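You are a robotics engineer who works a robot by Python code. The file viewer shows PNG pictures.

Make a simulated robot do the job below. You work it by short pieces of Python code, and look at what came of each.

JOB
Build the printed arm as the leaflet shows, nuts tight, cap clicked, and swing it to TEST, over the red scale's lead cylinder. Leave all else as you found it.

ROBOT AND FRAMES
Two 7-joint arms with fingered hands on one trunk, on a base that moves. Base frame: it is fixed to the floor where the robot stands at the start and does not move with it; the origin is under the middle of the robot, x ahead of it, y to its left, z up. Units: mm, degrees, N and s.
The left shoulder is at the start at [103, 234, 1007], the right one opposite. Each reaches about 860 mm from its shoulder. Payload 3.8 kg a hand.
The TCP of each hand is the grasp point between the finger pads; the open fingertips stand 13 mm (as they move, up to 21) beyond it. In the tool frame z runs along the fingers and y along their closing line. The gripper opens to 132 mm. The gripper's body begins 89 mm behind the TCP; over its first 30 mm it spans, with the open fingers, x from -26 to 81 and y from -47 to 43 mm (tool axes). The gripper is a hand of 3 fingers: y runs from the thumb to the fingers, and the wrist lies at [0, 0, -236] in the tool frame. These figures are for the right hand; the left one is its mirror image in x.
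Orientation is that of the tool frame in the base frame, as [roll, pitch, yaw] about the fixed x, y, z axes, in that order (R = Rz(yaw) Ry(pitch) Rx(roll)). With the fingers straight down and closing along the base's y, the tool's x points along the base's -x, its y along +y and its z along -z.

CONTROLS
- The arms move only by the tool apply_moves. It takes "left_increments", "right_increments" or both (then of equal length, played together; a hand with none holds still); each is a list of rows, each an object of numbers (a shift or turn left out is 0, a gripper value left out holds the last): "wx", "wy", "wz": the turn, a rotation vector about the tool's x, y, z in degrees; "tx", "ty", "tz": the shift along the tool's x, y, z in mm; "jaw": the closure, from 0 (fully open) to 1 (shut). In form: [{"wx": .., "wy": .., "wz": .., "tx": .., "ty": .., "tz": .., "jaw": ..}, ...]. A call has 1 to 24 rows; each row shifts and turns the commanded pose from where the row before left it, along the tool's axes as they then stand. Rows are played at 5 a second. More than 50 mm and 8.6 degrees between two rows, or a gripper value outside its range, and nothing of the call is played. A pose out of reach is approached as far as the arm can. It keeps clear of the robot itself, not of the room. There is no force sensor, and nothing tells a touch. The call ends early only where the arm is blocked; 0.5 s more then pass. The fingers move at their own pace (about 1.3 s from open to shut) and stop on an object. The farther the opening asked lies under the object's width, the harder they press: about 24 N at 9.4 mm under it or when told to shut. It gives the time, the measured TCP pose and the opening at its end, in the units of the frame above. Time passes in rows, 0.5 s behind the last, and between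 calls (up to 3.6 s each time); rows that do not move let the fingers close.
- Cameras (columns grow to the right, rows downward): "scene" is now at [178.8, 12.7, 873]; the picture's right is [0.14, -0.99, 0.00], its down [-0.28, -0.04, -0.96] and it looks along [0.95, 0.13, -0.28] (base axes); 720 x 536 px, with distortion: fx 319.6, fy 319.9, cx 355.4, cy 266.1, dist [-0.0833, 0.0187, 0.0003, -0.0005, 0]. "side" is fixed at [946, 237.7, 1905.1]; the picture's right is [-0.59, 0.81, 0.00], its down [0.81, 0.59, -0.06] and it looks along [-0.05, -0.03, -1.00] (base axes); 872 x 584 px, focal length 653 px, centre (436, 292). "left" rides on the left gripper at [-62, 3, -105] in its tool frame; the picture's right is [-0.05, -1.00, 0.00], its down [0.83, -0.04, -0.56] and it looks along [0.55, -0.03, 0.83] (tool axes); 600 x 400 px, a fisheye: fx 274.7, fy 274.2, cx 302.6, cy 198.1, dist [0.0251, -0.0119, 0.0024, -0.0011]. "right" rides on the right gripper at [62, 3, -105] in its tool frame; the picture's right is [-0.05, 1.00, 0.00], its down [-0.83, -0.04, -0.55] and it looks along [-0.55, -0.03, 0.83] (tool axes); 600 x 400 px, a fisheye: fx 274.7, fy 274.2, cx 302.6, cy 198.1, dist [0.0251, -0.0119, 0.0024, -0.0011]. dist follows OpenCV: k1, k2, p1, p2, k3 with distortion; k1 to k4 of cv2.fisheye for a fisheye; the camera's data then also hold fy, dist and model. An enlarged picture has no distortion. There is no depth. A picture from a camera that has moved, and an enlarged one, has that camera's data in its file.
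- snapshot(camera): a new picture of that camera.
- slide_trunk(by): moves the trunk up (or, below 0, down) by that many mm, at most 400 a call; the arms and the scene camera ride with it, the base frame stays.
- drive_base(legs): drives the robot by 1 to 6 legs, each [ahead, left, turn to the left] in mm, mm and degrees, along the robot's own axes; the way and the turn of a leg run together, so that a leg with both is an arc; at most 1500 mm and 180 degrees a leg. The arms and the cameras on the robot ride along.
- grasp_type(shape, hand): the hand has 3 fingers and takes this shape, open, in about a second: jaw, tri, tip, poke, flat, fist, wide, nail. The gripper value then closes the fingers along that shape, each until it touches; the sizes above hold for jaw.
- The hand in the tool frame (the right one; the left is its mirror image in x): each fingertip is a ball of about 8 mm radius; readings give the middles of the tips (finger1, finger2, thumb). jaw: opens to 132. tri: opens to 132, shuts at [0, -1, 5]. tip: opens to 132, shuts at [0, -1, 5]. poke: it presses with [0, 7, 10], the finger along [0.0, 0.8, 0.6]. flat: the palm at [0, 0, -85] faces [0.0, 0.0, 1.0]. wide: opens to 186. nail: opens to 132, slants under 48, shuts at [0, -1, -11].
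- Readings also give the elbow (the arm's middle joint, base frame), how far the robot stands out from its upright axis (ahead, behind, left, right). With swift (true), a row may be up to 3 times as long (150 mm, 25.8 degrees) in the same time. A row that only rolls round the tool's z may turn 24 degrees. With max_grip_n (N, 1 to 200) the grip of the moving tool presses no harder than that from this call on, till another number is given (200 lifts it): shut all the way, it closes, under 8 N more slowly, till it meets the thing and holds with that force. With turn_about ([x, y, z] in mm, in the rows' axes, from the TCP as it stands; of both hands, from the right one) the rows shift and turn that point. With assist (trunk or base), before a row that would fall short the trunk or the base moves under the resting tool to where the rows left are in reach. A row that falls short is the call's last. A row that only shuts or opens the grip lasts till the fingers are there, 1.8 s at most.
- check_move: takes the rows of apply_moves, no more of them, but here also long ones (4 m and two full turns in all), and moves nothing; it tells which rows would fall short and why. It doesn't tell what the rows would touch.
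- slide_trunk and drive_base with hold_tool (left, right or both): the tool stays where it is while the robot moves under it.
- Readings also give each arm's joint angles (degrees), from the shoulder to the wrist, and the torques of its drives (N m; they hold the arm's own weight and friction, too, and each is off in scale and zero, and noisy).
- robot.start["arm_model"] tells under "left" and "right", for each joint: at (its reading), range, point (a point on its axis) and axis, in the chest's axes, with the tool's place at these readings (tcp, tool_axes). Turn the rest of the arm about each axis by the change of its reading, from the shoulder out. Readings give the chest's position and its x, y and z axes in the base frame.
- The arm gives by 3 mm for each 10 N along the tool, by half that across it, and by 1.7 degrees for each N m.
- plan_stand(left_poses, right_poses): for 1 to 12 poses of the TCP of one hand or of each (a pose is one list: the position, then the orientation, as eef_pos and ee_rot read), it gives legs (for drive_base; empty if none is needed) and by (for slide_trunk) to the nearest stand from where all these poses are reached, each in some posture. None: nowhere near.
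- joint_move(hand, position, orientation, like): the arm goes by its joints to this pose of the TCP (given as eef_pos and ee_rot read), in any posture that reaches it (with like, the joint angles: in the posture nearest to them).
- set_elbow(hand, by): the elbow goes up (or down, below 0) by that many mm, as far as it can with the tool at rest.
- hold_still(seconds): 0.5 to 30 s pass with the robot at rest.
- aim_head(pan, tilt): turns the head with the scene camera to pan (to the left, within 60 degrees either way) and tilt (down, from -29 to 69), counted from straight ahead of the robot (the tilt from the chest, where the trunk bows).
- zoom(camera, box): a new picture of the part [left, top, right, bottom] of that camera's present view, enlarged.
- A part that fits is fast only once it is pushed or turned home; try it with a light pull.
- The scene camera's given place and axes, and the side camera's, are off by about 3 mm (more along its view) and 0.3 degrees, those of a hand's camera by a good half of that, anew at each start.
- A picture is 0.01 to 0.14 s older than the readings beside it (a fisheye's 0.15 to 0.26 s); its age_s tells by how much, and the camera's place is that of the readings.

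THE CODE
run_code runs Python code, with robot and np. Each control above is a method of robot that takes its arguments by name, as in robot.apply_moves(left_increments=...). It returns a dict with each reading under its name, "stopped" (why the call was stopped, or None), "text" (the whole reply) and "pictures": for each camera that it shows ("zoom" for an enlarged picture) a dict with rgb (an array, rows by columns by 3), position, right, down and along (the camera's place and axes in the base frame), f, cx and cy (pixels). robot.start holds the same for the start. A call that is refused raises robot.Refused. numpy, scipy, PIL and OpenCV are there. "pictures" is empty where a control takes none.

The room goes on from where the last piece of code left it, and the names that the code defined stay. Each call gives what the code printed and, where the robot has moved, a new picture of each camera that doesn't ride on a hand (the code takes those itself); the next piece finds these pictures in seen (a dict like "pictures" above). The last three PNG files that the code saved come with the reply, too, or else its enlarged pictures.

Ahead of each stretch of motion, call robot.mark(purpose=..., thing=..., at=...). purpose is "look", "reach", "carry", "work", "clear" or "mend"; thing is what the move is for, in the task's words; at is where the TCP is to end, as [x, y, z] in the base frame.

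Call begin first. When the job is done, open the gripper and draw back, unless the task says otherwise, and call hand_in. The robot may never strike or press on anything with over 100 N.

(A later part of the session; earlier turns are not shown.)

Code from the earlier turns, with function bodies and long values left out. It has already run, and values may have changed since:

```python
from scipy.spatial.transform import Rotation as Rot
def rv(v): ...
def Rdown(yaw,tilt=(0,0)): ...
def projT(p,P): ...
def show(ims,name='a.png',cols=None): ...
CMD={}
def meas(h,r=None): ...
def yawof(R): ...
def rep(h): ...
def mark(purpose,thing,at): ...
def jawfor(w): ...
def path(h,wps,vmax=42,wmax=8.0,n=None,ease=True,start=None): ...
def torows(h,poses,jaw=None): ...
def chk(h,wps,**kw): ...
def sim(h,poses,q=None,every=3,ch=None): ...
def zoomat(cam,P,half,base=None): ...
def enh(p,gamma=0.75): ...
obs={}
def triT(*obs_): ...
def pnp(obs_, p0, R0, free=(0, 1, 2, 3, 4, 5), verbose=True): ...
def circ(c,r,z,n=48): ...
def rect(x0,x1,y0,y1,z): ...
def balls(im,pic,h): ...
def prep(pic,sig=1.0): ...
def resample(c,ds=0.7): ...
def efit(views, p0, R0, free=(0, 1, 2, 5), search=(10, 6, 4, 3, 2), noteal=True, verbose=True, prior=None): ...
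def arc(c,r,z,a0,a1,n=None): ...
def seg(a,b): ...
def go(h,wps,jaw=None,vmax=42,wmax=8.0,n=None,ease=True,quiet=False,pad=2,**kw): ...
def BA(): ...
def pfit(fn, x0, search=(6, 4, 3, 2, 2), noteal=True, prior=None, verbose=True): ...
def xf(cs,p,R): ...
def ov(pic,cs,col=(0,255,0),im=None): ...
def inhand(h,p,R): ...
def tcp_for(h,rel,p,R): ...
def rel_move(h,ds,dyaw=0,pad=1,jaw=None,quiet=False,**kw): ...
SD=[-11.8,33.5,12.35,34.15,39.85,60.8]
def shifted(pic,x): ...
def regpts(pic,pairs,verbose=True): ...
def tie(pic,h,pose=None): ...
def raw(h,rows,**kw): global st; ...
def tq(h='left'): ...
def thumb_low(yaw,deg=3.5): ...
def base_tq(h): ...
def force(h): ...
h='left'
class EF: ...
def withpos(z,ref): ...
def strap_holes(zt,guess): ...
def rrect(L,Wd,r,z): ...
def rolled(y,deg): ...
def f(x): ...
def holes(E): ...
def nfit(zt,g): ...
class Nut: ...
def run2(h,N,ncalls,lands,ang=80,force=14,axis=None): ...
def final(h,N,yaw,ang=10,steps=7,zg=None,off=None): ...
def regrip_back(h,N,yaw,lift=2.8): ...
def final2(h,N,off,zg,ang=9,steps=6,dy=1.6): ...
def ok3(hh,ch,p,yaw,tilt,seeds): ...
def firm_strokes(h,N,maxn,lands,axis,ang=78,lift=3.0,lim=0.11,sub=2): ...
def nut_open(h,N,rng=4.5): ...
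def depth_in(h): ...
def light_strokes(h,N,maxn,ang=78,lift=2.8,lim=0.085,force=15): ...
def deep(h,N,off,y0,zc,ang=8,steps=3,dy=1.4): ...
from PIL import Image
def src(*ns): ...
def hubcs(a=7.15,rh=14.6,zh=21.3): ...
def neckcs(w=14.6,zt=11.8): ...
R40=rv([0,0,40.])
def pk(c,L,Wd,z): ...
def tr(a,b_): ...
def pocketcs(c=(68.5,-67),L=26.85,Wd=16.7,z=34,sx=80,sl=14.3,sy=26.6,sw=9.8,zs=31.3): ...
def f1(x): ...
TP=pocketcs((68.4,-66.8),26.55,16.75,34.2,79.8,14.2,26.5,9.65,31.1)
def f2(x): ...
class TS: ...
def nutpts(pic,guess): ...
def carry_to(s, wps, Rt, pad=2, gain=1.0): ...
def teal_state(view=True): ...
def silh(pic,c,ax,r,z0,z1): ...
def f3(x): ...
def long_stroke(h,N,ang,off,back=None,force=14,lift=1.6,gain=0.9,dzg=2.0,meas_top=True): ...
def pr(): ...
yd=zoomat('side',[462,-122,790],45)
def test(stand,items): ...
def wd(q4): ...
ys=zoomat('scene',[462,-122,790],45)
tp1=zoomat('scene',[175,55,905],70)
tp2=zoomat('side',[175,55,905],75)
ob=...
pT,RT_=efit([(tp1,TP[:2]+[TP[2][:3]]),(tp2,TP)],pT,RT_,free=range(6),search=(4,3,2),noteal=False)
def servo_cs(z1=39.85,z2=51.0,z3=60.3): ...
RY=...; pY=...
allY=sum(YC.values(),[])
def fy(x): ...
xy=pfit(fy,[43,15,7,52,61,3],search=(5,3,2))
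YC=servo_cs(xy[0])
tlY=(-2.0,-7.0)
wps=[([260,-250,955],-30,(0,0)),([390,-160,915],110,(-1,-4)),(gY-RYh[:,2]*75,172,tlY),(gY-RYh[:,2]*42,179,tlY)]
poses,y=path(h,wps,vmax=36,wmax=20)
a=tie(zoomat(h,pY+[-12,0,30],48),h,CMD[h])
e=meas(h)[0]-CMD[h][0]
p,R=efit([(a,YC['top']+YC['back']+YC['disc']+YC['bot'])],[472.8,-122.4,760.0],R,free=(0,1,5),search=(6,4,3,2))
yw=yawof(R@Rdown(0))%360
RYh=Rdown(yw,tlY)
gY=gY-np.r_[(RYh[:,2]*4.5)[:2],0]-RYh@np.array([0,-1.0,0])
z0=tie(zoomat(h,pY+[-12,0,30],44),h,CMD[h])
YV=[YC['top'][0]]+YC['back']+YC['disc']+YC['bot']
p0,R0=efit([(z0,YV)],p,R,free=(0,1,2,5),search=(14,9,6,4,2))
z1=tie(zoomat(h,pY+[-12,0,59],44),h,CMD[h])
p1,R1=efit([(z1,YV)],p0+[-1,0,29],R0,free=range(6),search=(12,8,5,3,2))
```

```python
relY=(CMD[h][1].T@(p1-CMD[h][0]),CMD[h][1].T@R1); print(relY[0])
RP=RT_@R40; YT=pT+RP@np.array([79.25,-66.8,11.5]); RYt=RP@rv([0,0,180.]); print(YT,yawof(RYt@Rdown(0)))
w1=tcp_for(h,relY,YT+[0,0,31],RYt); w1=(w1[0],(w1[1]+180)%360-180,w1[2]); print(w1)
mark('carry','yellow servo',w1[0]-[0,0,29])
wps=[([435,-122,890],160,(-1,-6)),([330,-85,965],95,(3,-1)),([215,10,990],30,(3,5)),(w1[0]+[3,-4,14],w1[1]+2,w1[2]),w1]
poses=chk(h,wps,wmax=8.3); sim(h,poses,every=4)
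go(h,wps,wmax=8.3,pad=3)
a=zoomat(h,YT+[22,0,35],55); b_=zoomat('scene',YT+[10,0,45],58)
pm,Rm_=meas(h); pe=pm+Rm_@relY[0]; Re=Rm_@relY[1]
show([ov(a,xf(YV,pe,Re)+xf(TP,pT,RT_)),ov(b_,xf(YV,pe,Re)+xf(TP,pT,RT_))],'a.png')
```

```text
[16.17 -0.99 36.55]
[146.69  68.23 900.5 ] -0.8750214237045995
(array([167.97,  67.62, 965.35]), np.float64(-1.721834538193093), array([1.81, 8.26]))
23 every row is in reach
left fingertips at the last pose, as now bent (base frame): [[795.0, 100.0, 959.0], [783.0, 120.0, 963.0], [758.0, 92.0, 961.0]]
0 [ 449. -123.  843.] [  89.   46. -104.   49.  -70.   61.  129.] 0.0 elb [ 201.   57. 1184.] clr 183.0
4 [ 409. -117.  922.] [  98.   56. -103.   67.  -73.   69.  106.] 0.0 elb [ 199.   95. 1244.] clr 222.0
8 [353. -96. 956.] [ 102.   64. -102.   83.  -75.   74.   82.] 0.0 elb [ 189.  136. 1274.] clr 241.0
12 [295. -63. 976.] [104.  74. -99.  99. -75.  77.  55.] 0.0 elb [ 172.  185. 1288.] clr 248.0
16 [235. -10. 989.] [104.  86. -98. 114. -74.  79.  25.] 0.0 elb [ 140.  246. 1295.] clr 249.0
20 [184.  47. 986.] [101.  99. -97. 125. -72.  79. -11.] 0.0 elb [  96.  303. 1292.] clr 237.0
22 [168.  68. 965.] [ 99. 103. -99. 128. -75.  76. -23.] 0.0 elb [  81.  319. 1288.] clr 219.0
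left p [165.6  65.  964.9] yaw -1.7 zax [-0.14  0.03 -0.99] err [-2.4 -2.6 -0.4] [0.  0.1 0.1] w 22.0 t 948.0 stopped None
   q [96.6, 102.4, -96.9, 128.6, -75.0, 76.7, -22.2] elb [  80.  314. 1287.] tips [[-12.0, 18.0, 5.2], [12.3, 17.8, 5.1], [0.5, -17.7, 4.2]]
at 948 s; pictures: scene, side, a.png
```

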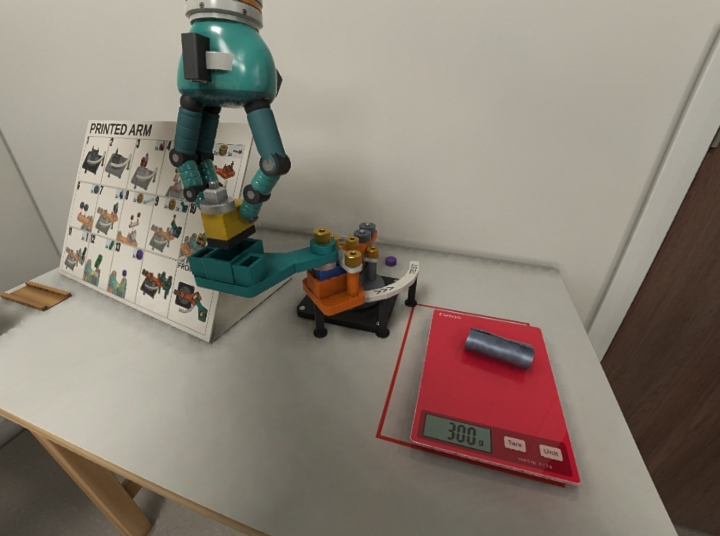

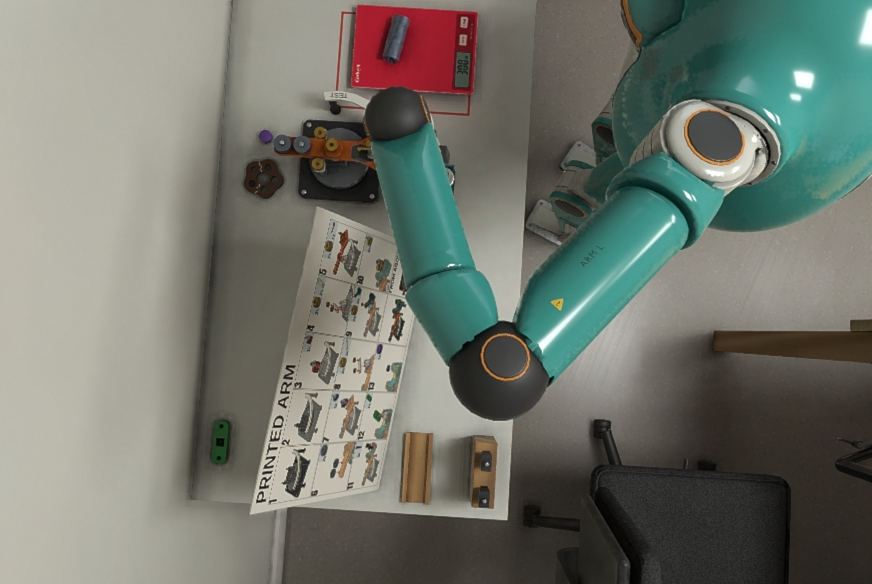

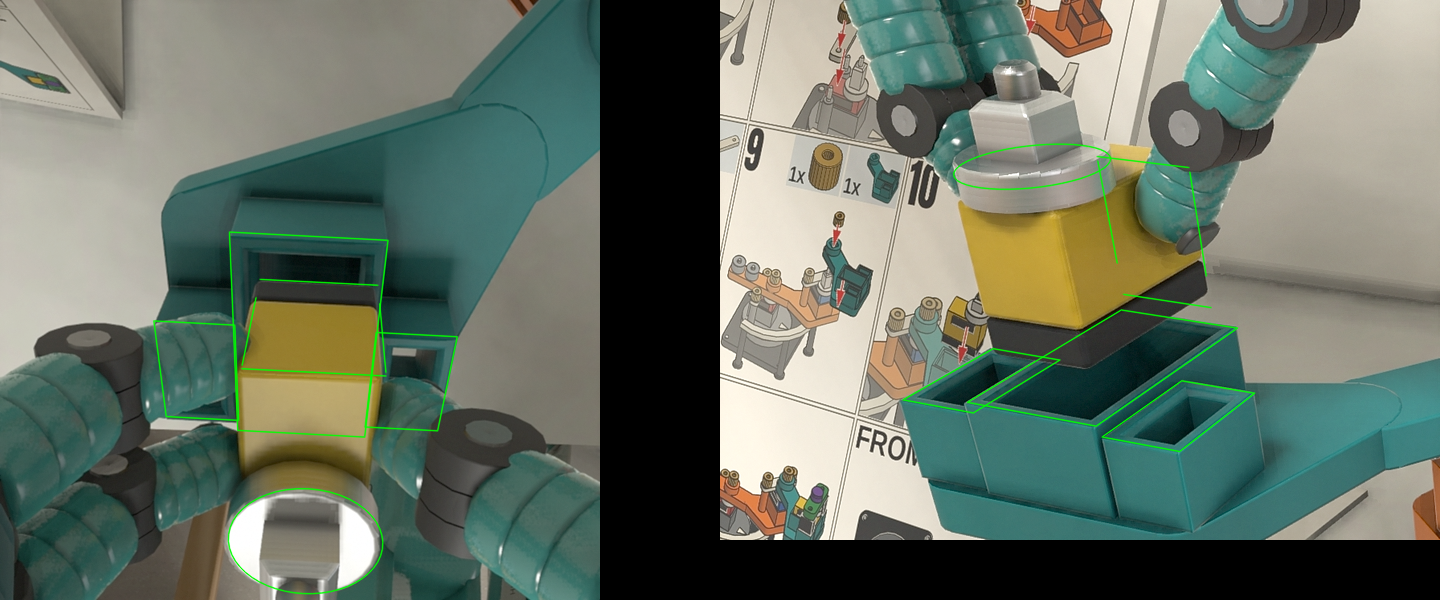

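```python
x0_,x1_,w_,zb_=SD[:4]
def regcs(pic,cs,search=(10,6,4,3,2),noteal=False):
    x=pfit(lambda x:[(shifted(pic,x),cs)],[0.,0.],search=search,noteal=noteal,verbose=False); return shifted(pic,x),x
YS=[seg((x0_,w_,7),(x0_,w_,26)),seg((x0_,-w_,7),(x0_,-w_,30)),seg((x0_,-w_,0.2),(x0_,w_,0.2)),seg((x0_,-w_,0.2),(x1_,-w_,0.2)),seg((x0_,-w_,7.0),(x0_,w_,7.0)),seg((x0_,-w_,7.0),(x1_,-w_,7.0)),arc((0,0),15.05,43.3,110,290)]
YH=[YC['top'][0]]+YC['back']+YC['disc']+YC['bot']+[seg((x1_,-w_,7.0),(x1_,w_,7.0))]
P0=TP[0]; FH=[P0[[3,0]],seg(P0[0],P0[0]*0.7+P0[1]*0.3),seg(P0[3],P0[3]*0.7+P0[2]*0.3),TP[1][[3,0]],seg(TP[1][3],TP[1][3]*0.6+TP[1][2]*0.4)]
FS=[P0[[1,2]],P0[[2,3]],TP[1],TP[2][[0,1]],TP[2][[1,2]]]
ys_=TS(); ys_.h=h; ys_.rel=relY
def yel_state(search=(14,9,6,4,3,2),fh=FH,yh=YH,ysc=YS):
    pm,Rm_=meas(h); pe=pm+Rm_@ys_.rel[0]; Re=Rm_@ys_.rel[1]
    a=zoomat(h,np.r_[YT[:2]+[24,0],0.5*(pe[2]+935)],52); b_=zoomat('scene',np.r_[YT[:2]+[10,0],0.5*(pe[2]+955)],54)
    a,sa=regcs(a,xf(fh,pT,RT_)); b_,sb_=regcs(b_,xf(FS,pT,RT_)); print('shifts',sa.round(1),sb_.round(1))
    p,R=efit([(a,yh)],pe,Re,free=(0,1),search=search,noteal=False,verbose=False)
    p,R=efit([(a,yh),(b_,ysc)],p,R,free=(0,1,2),search=search,noteal=False,verbose=False)
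    p,R=efit([(a,yh),(b_,ysc)],p,R,free=range(6),search=(5,3,2,2),noteal=False)
    ys_.p,ys_.R=p,R; ys_.rel=inhand(h,p,R); print('OFF',(p-YT).round(2),'rot',np.degrees(Rot.from_matrix(R@RYt.T).as_rotvec()).round(2),'force',force(h).round(1))
    show([ov(a,xf(yh,p,R)+xf(fh,pT,RT_)),ov(b_,xf(ysc,p,R)+xf(FS,pT,RT_))],'a.png')
base_tq(h); yel_state()
```

```text
shifts [-0.2 -0.9] [-1.6  0.7]
fit [145.85  66.62 933.95] yaw -0.90 tilt [0.2  0.19] n 426 / 656 med 0.63
OFF [-0.85 -1.61 33.46] rot [ 0.31 -0.25 -0.02] force [0. 0. 0.]
at 948 s; pictures: a.png
```

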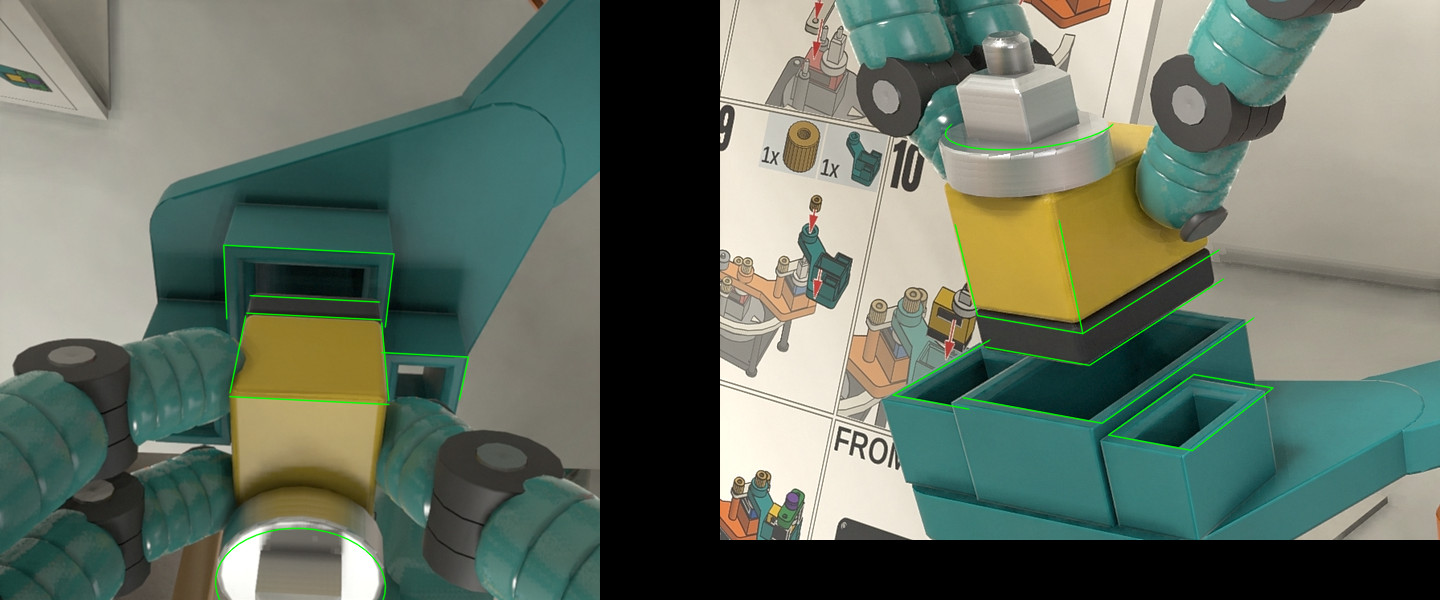

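```python
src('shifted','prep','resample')
def gridreg(pic,cs,rng=12,sig=7.0):
    g=prep(pic); PD=[resample(c) for c in cs]; P_=np.vstack([a for a,_ in PD]); D=np.vstack([d for _,d in PD])
    uv=projT(pic,P_); t=projT(pic,P_+0.1*D)-uv; t/=np.linalg.norm(t,axis=1)[:,None]; n=np.c_[-t[:,1],t[:,0]]
    gy,gx=np.gradient(g,axis=(0,1)); H,W_=g.shape[:2]; best=None
    for du in range(-rng,rng+1):
        for dv in range(-rng,rng+1):
            x=np.clip(np.round(uv[:,0]+du-.5).astype(int),0,W_-1); y=np.clip(np.round(uv[:,1]+dv-.5).astype(int),0,H-1)
            s=np.sqrt(np.minimum(np.linalg.norm(gx[y,x]*n[:,:1]+gy[y,x]*n[:,1:],axis=1),8)).mean()*np.exp(-(du*du+dv*dv)/(2*(4*sig)**2))
            if best is None or s>best[0]: best=(s,du,dv)
    c=P_.mean(0); return np.array(best[1:],float),c,best[0]
def regcs(pic,cs,rng=10):
    d,c,s=gridreg(pic,cs,rng); q=regpts(pic,[(c,projT(pic,c)[0]+d)],verbose=False)
    x=pfit(lambda x:[(shifted(q,x),cs)],[0.,0.],search=(2,2),noteal=False,verbose=False); q=shifted(q,x); return q,projT(q,c)[0]-projT(pic,c)[0]
yel_state(search=(8,5,3,2))
```

```text
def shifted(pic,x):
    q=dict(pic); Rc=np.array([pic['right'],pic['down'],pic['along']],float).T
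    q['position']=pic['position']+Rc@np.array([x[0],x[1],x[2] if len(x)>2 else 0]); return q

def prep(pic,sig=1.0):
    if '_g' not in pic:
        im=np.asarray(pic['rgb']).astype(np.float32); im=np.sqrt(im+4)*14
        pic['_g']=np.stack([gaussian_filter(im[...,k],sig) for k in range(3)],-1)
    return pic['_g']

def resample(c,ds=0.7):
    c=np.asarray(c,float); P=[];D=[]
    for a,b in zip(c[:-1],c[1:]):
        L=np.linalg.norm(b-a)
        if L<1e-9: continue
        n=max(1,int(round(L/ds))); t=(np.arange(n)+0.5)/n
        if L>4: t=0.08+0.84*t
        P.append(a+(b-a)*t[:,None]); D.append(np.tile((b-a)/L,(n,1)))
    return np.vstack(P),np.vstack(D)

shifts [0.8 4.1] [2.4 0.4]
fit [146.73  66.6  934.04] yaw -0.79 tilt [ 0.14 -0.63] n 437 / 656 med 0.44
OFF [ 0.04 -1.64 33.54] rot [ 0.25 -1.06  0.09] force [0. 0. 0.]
at 948 s; pictures: a.png
```

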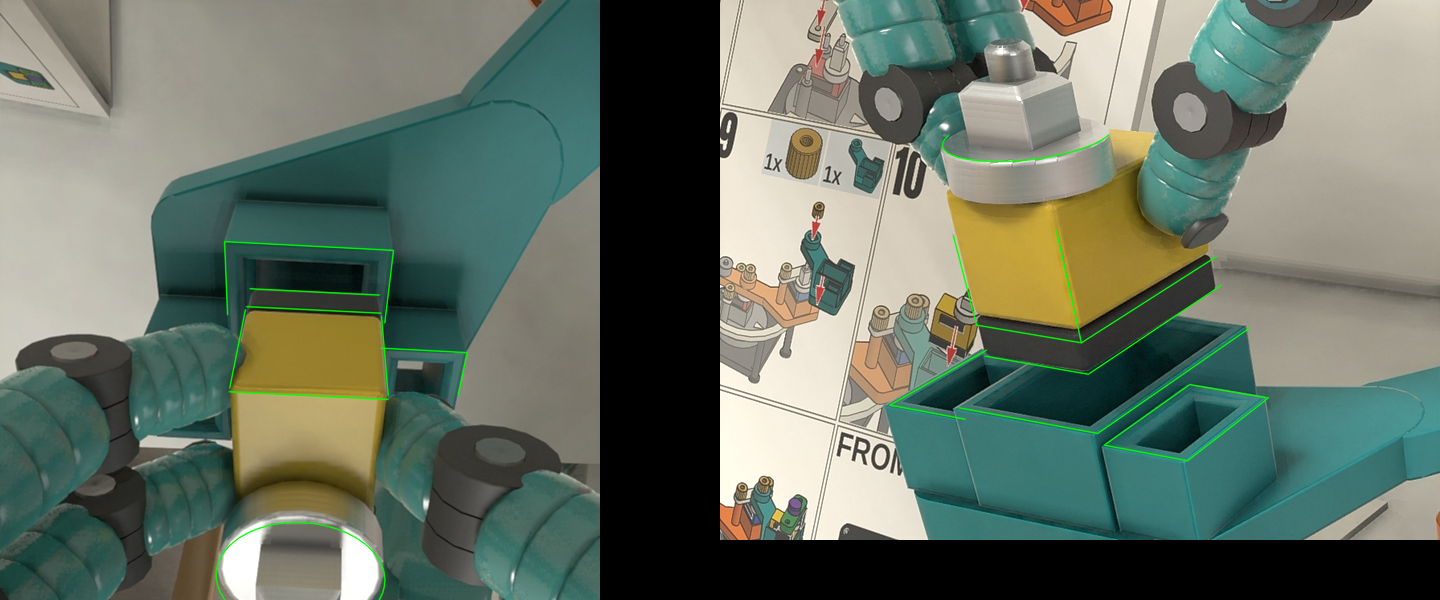

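```python
YS[4]=seg((x0_,-w_,8.6),(x0_,w_,8.6)); YS[5]=seg((x0_,-w_,8.6),(x1_,-w_,8.6)); YH[-1]=seg((x1_,-w_,8.6),(x1_,w_,8.6))
YS[0]=seg((x0_+.4,w_-.4,9),(x0_+.4,w_-.4,26)); YS[1]=seg((x0_+.3,-w_+.3,9),(x0_+.3,-w_+.3,30))
yel_state(search=(5,3,2))
d=YT-ys_.p
carry_to(ys_,[ys_.p+[d[0]*0.6,d[1]*0.6,-3],YT+[0,0,27.0],YT+[0,0,25.0]],RYt,pad=2,gain=0.7); yel_state(search=(8,5,3,2))
```

```text
shifts [0.7 4.1] [2.4 0.4]
fit [146.82  66.67 934.08] yaw -0.82 tilt [ 0.22 -0.7 ] n 534 / 650 med 0.42
OFF [ 0.13 -1.56 33.58] rot [ 0.33 -1.13  0.06] force [0. 0. 0.]
shifts [-1.5 -3.6] [0.2 2. ]
fit [147.02  69.31 925.76] yaw -0.64 tilt [-0.07 -0.03] n 546 / 650 med 0.41
OFF [ 0.33  1.08 25.26] rot [ 0.04 -0.47  0.24] force [-0.2  0.  -1.9]
at 949 s; pictures: scene, side, a.png
```

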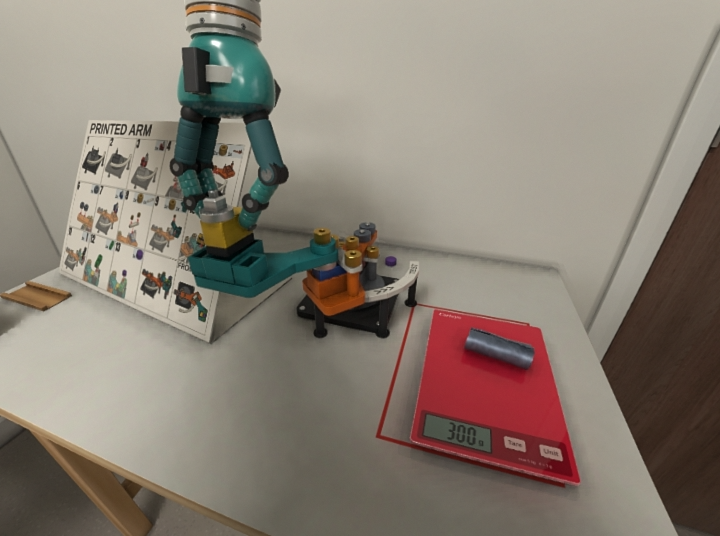

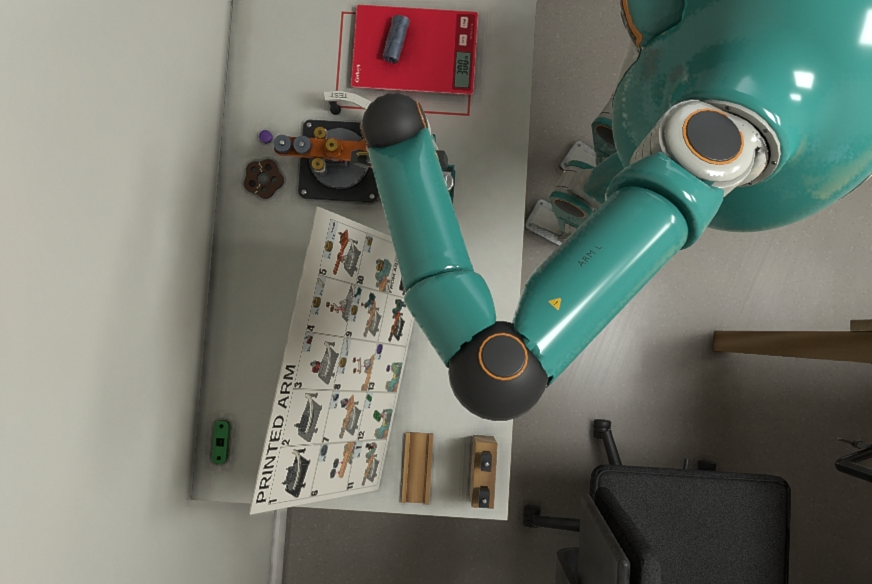

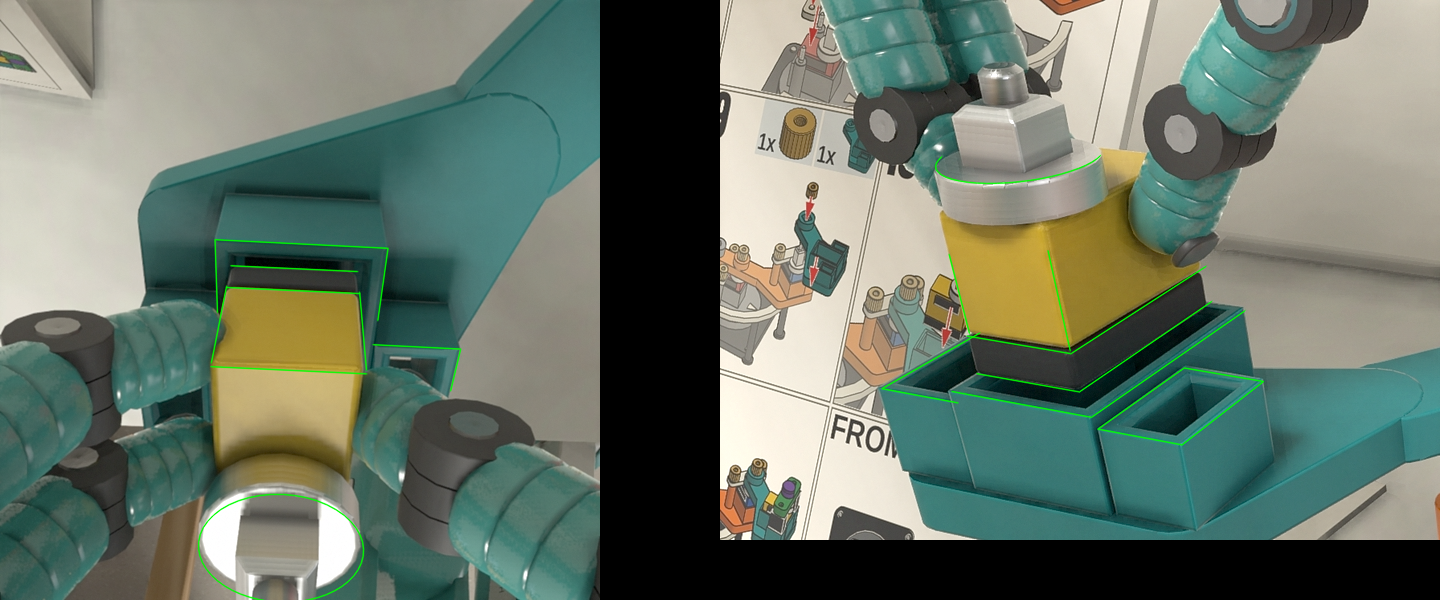

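```python
rel_move(h,[(-0.2,-0.7,-1.5),(0,0,-2.0),(0,0,-2.5),(0,0,-3)],pad=2,quiet=True)
YS2=[seg((x0_+.4,w_-.4,16),(x0_+.4,w_-.4,28)),seg((x0_+.3,-w_+.3,16),(x0_+.3,-w_+.3,30)),YS[6],arc((0,0),15.05,36.0,150,270)]
YH2=[YC['top'][0],seg((x1_,w_,18),(x1_,w_,33)),seg((x1_,-w_,18),(x1_,-w_,33))]+YC['disc']
yel_state(search=(6,4,3,2),yh=YH2,ysc=YS2); tq(h)
```

```text
shifts [-0.8  3.6] [-0.1  2. ]
fit [148.38  68.95 917.12] yaw -0.71 tilt [ 0.34 -0.98] n 338 / 384 med 0.65
OFF [ 1.69  0.71 16.63] rot [ 0.45 -1.42  0.17] force [-0.5  0.2 -0.2]
  torques [5.25, 1.72, 6.9, -0.26, 0.08, 0.16, 0.05] lag -0.0 err [-1.2 -1.1  0.5] [[-12.0, 18.0, 5.2], [12.3, 17.8, 5.1], [0.5, -17.7, 4.2]]
at 950 s; pictures: scene, side, a.png
```

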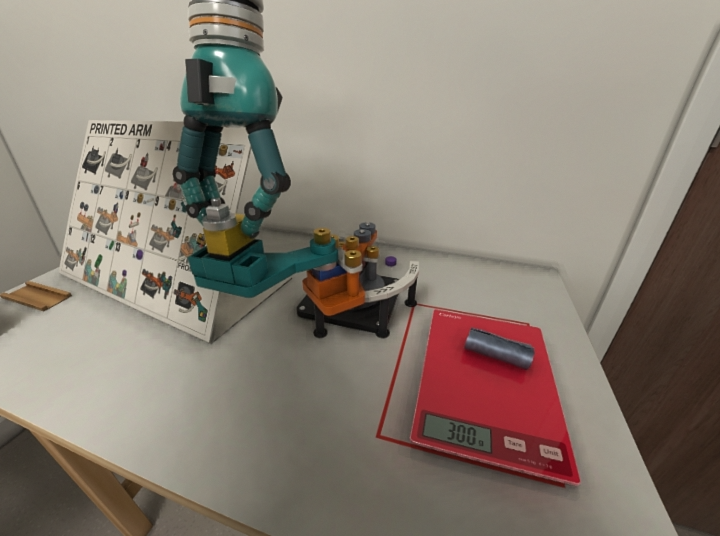

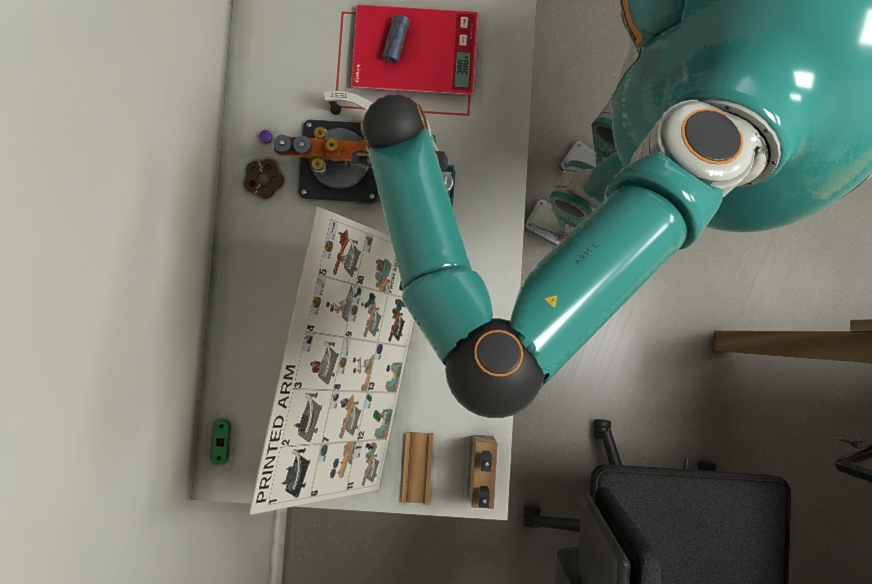

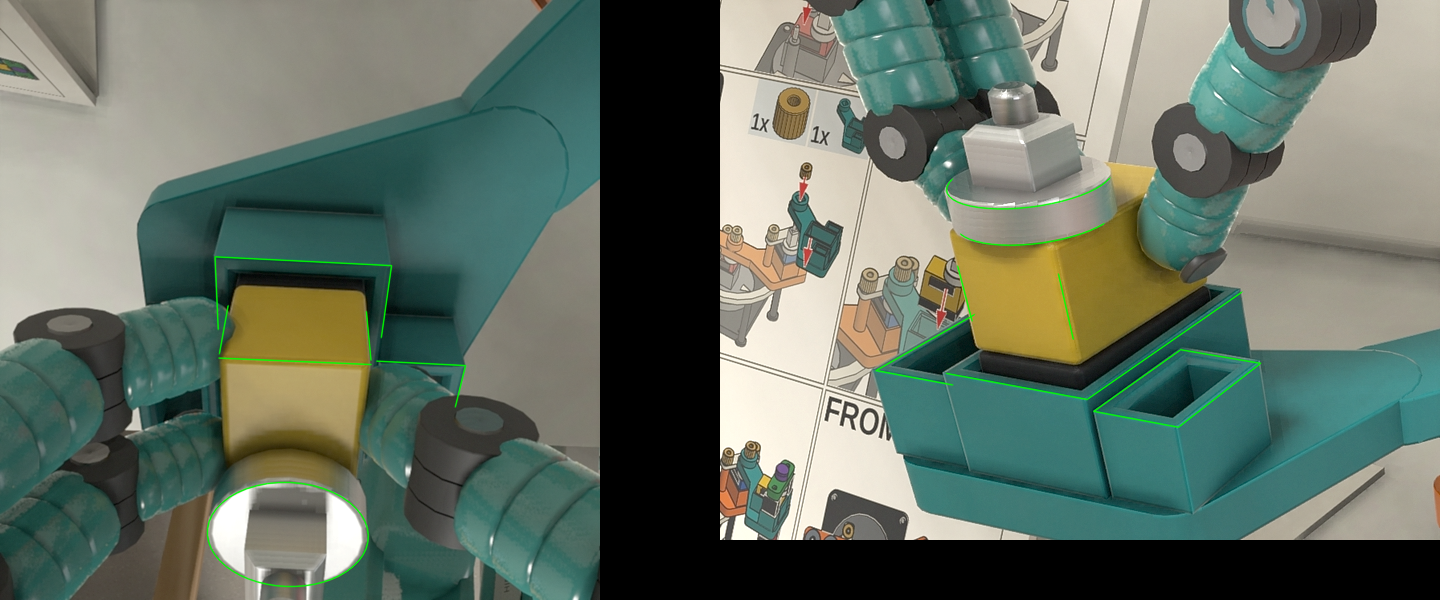

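```python
rel_move(h,[(-0.4,-0.2,-2.5),(0,0,-3.0),(0,0,-3),(0,0,-2.5),(0,0,-2.0)],pad=2,quiet=True)
YS3=[seg((x0_+.4,w_-.4,24),(x0_+.4,w_-.4,30)),YS[6],arc((0,0),15.05,36.0,150,270)]
YH3=[YC['top'][0],seg((x1_,w_,24),(x1_,w_,33)),seg((x1_,-w_,24),(x1_,-w_,33))]+YC['disc']
yel_state(search=(6,4,3,2),yh=YH3,ysc=YS3,fh=FH[:1]+FH[3:4]+[FH[2]]); tq(h)
```

```text
shifts [-7.3 -7.2] [-1.9  2.1]
fit [147.97  69.26 906.57] yaw -1.15 tilt [ 1.7  -0.76] n 288 / 340 med 0.46
OFF [1.27 1.03 6.07] rot [ 1.81 -1.19 -0.28] force [ 1.8 -1.8 -7.6]
  torques [4.35, 0.56, 5.69, -1.21, -0.32, -0.62, 0.08] lag 0.2 err [-0.2 -0.7  2.5] [[-11.8, 18.2, 3.9], [12.3, 17.8, 5.1], [-0.3, -19.3, 4.4]]
at 952 s; pictures: scene, side, a.png
```

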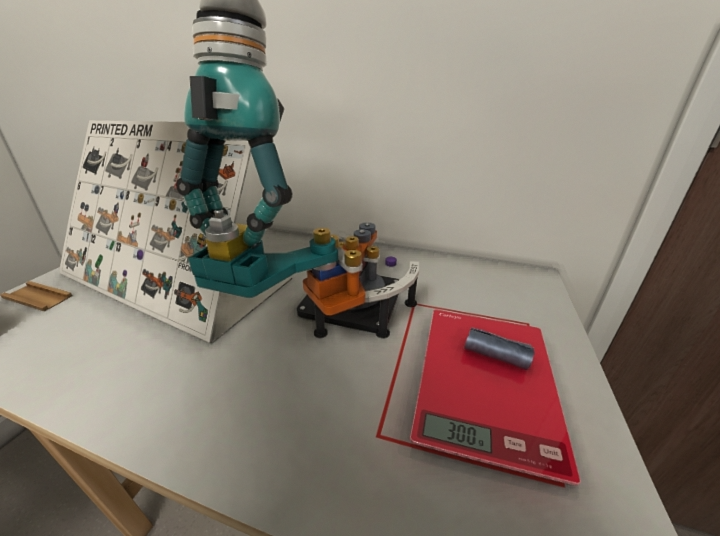

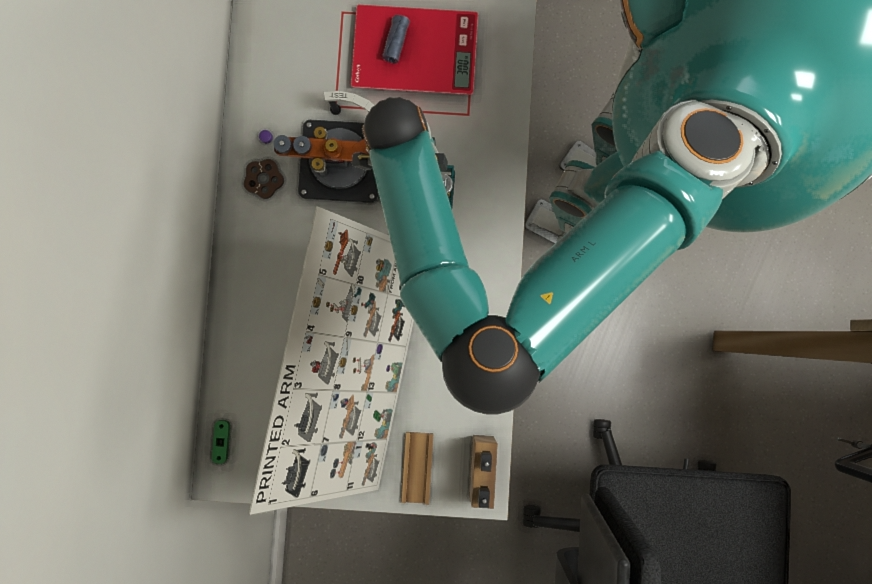

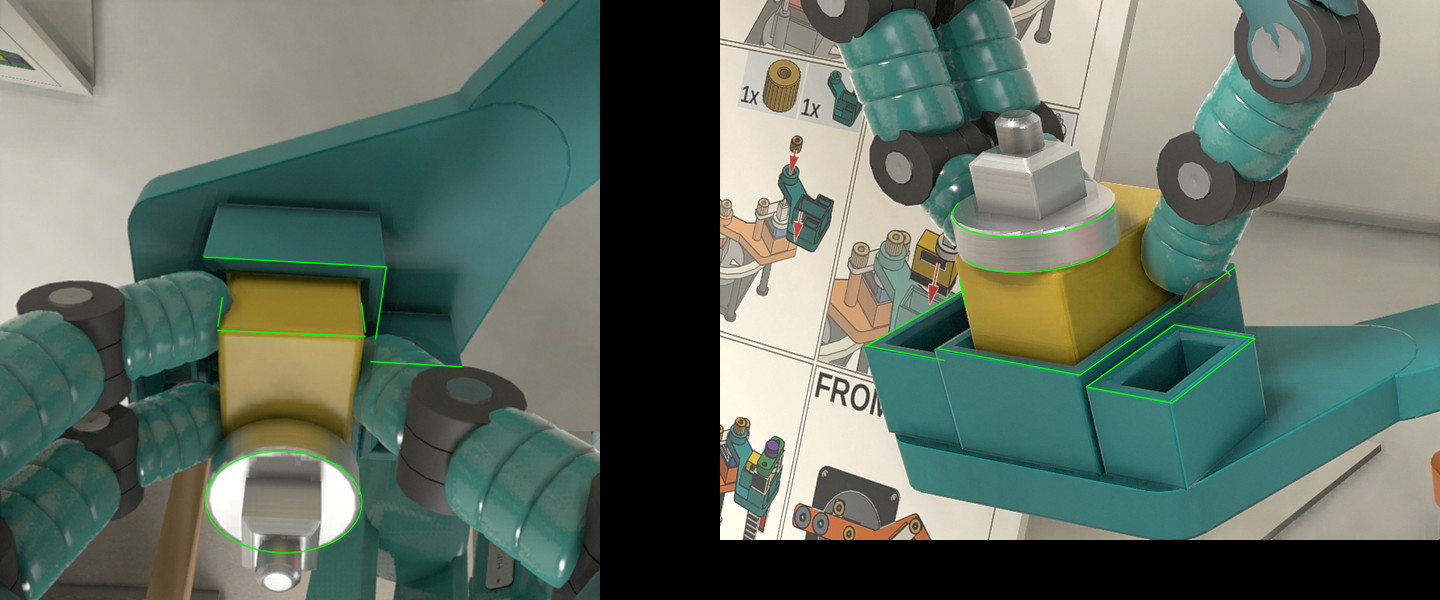

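```python
mark('clear','yellow servo',CMD[h][0]+[0,0,30])
rel_move(h,[(0,0,1.5),(0,0,1.0),(0,0,3),(0.5,0,8)],jaw=[jawfor(28),jawfor(36),jawfor(40),None],pad=1,quiet=True,max_grip_n=200)
a=zoomat(h,YT+[20,0,35],50); b_=zoomat('scene',YT+[10,0,40],50)
a,sa=regcs(a,xf(FH,pT,RT_)); b_,sb_=regcs(b_,xf(FS,pT,RT_))
p,R=efit([(a,YH3),(b_,YS3)],YT,RYt,free=(0,1,2),search=(12,8,5,3,2),noteal=False); print(p-YT)
show([ov(a,xf(YH3,p,R)+xf(FH,pT,RT_)),ov(b_,xf(YS3,p,R)+xf(FS,pT,RT_))],'a.png')
```

```text
fit [145.57  68.09 899.69] yaw -0.88 tilt [-0.11  0.43] n 281 / 340 med 0.60
[-1.12 -0.14 -0.81]
at 953 s; pictures: scene, side, a.png
```

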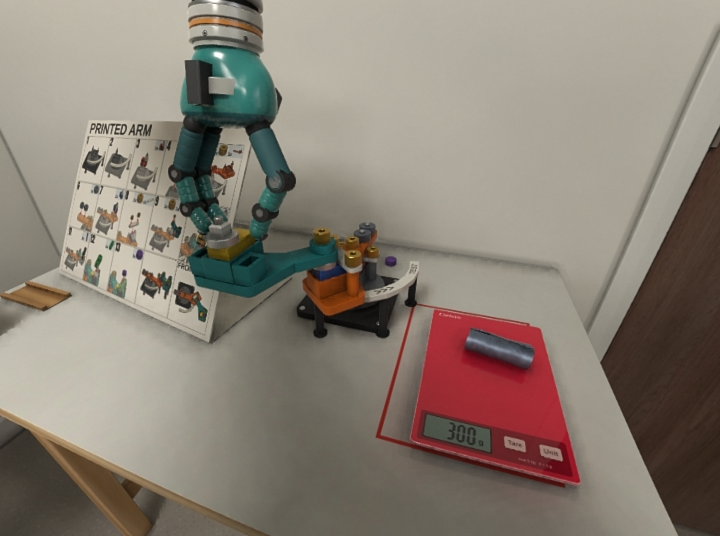

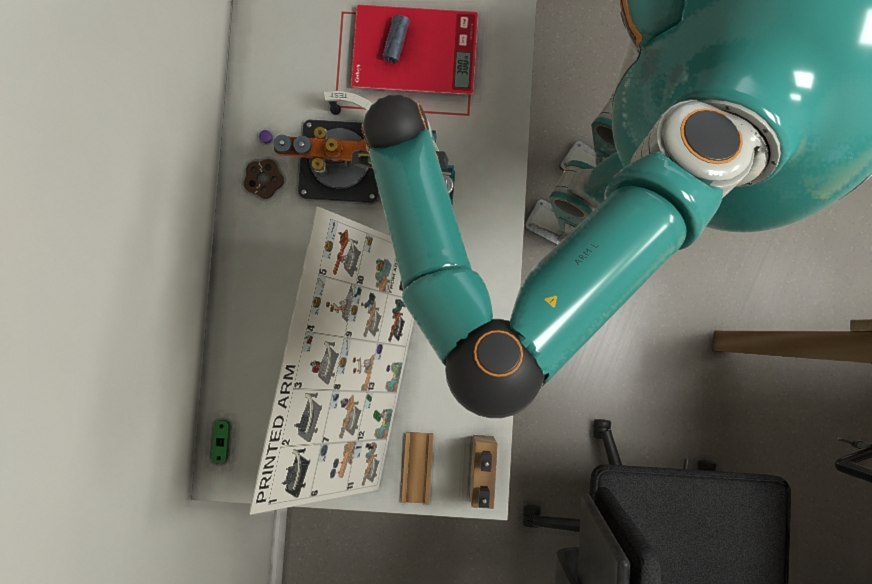

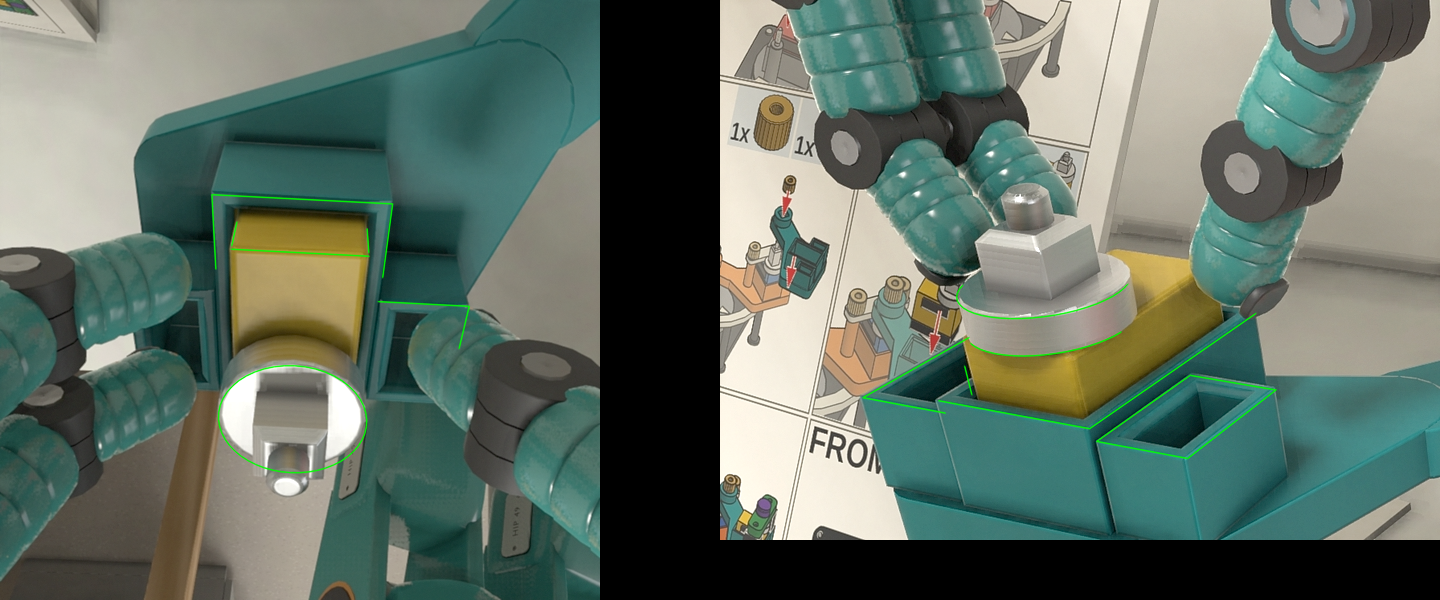

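```python
im=Image.open('/workdir/runs/start0/leaf.png')
def crop(b,f=3): 
    c=im.crop([int(v*4/3) for v in b]); return np.asarray(c.resize((int(c.size[0]*f),int(c.size[1]*f)),Image.BICUBIC))[...,:3]
show([crop((260,825,380,1085),2.8),crop((470,930,630,1170),2.8),crop((1290,900,1410,1090),3.6),crop((1660,990,1760,1130),3.6)],'a.png',cols=4) if 0 else None
A=[crop((260,825,380,1085),2.8),crop((470,930,630,1170),2.6),crop((1290,900,1410,1090),3.4)]
show(A,'a.png')
b1=zoomat(h,[52,512,850],60,base=None) if 0 else None
Image.fromarray(enh(obs['fing2'])[200:480,200:520]).resize((1120,980),Image.BICUBIC).save('b.png')
z=zoomat('scene',[235,140,880],60); Image.fromarray(enh(z)).save('c.png')
```

```text
at 953 s; pictures: a.png, b.png, c.png
```

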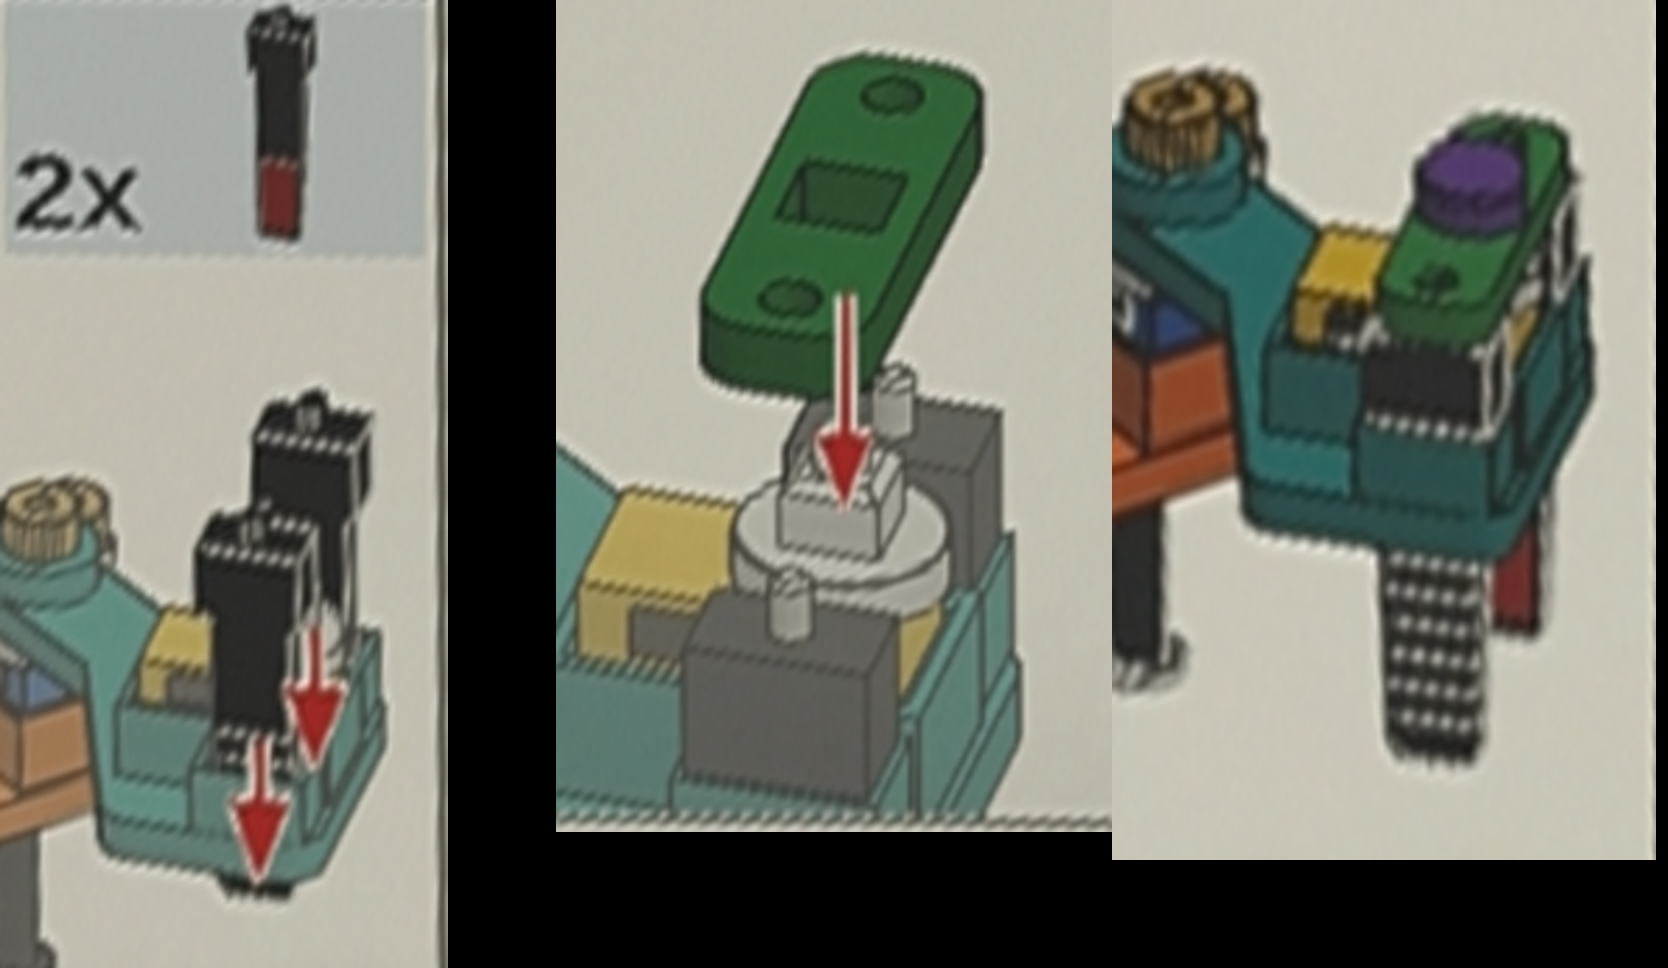

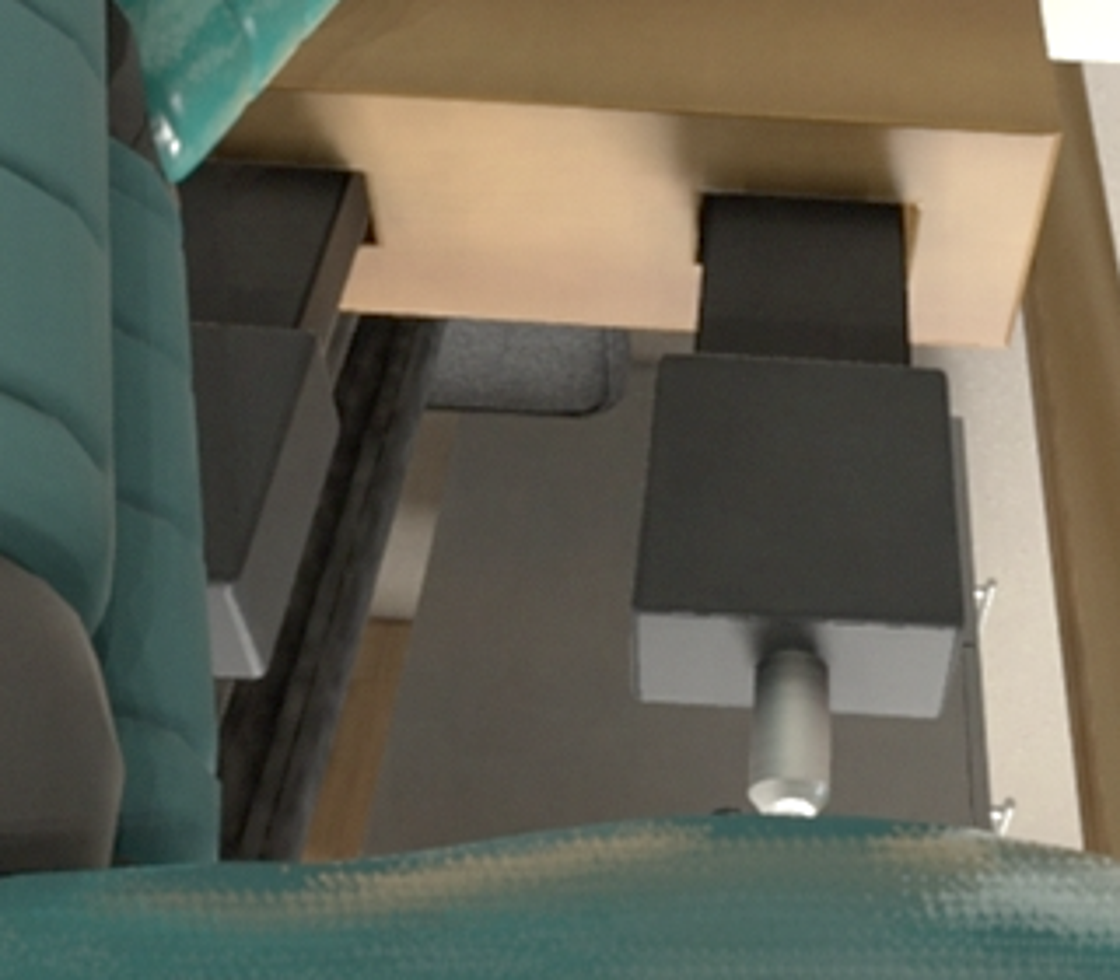

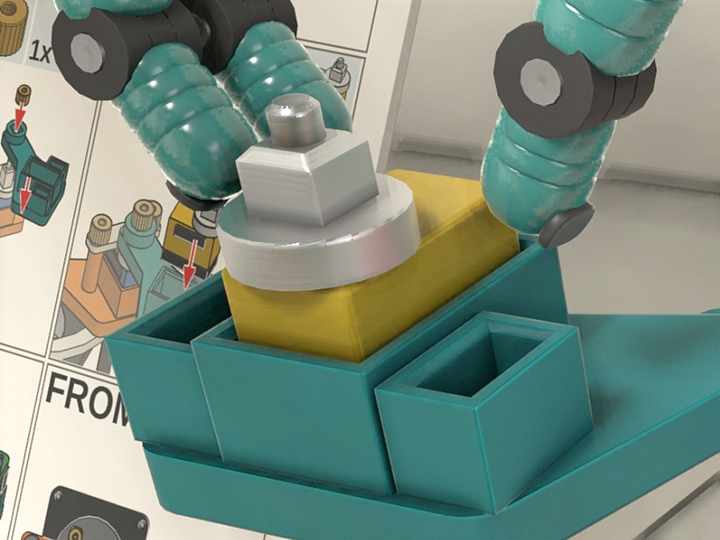

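```python
F1=np.array([51.8,485.3,877.5])
mark('reach','first black finger',F1)
tlF=thumb_low(0,2.5)
wps=[(CMD[h][0]+[3,0,32],-1,(1.8,8)),([165,160,985],0,(2,6)),([120,330,965],0,(2.5,2)),([62,470,930],0,tlF),(F1+[0,0,32],0,tlF)]
poses=chk(h,wps); sim(h,poses,every=3)
go(h,wps,pad=3,jaw=[None,None,None,jawfor(37)])
a=zoomat(h,F1+[0,12,-12],52); obs['fing3']=a
sdf=zoomat('side',[52,512,860],50)
show([balls(enh(a),a,h),enh(sdf)],'a.png')
```

```text
13 every row is in reach
left fingertips at the last pose, as now bent (base frame): [[1095.0, 426.0, 906.0], [1082.0, 447.0, 906.0], [1041.0, 406.0, 904.0]]
0 [170.  68. 970.] [ 96. 103. -95. 128. -74.  78. -23.] 0.0 elb [  80.  320. 1286.] clr 220.0
3 [163. 179. 985.] [ 95. 124. -97. 129. -76.  81. -40.] 0.0 elb [ -21.  376. 1289.] clr 236.0
6 [131. 296. 971.] [  92.  142. -103.  127.  -81.   77.  -62.] 0.0 elb [-125.  392. 1288.] clr 266.0
9 [ 91. 409. 952.] [ 51. 146. -99. 116. -59.  45. -96.] 0.0 elb [-123.  341. 1386.] clr 305.0
12 [ 52. 485. 910.] [  60.  144. -119.  104.  -55.   41. -113.] 0.0 elb [-129.  362. 1356.] clr 333.0
left p [ 51.  485.3 907.6] yaw 0.0 zax [-0.    0.04 -1.  ] err [-0.8  0.  -1.9] [-0.2 -0.   0. ] w 35.3 t 956.8 stopped None
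   q [55.8, 142.2, -117.7, 104.4, -50.5, 37.8, -115.8] elb [-116.  358. 1361.] tips [[-12.4, 25.7, 6.6], [12.7, 26.6, 4.7], [-0.2, -27.3, 3.5]]
at 957 s; pictures: scene, side, a.png
```

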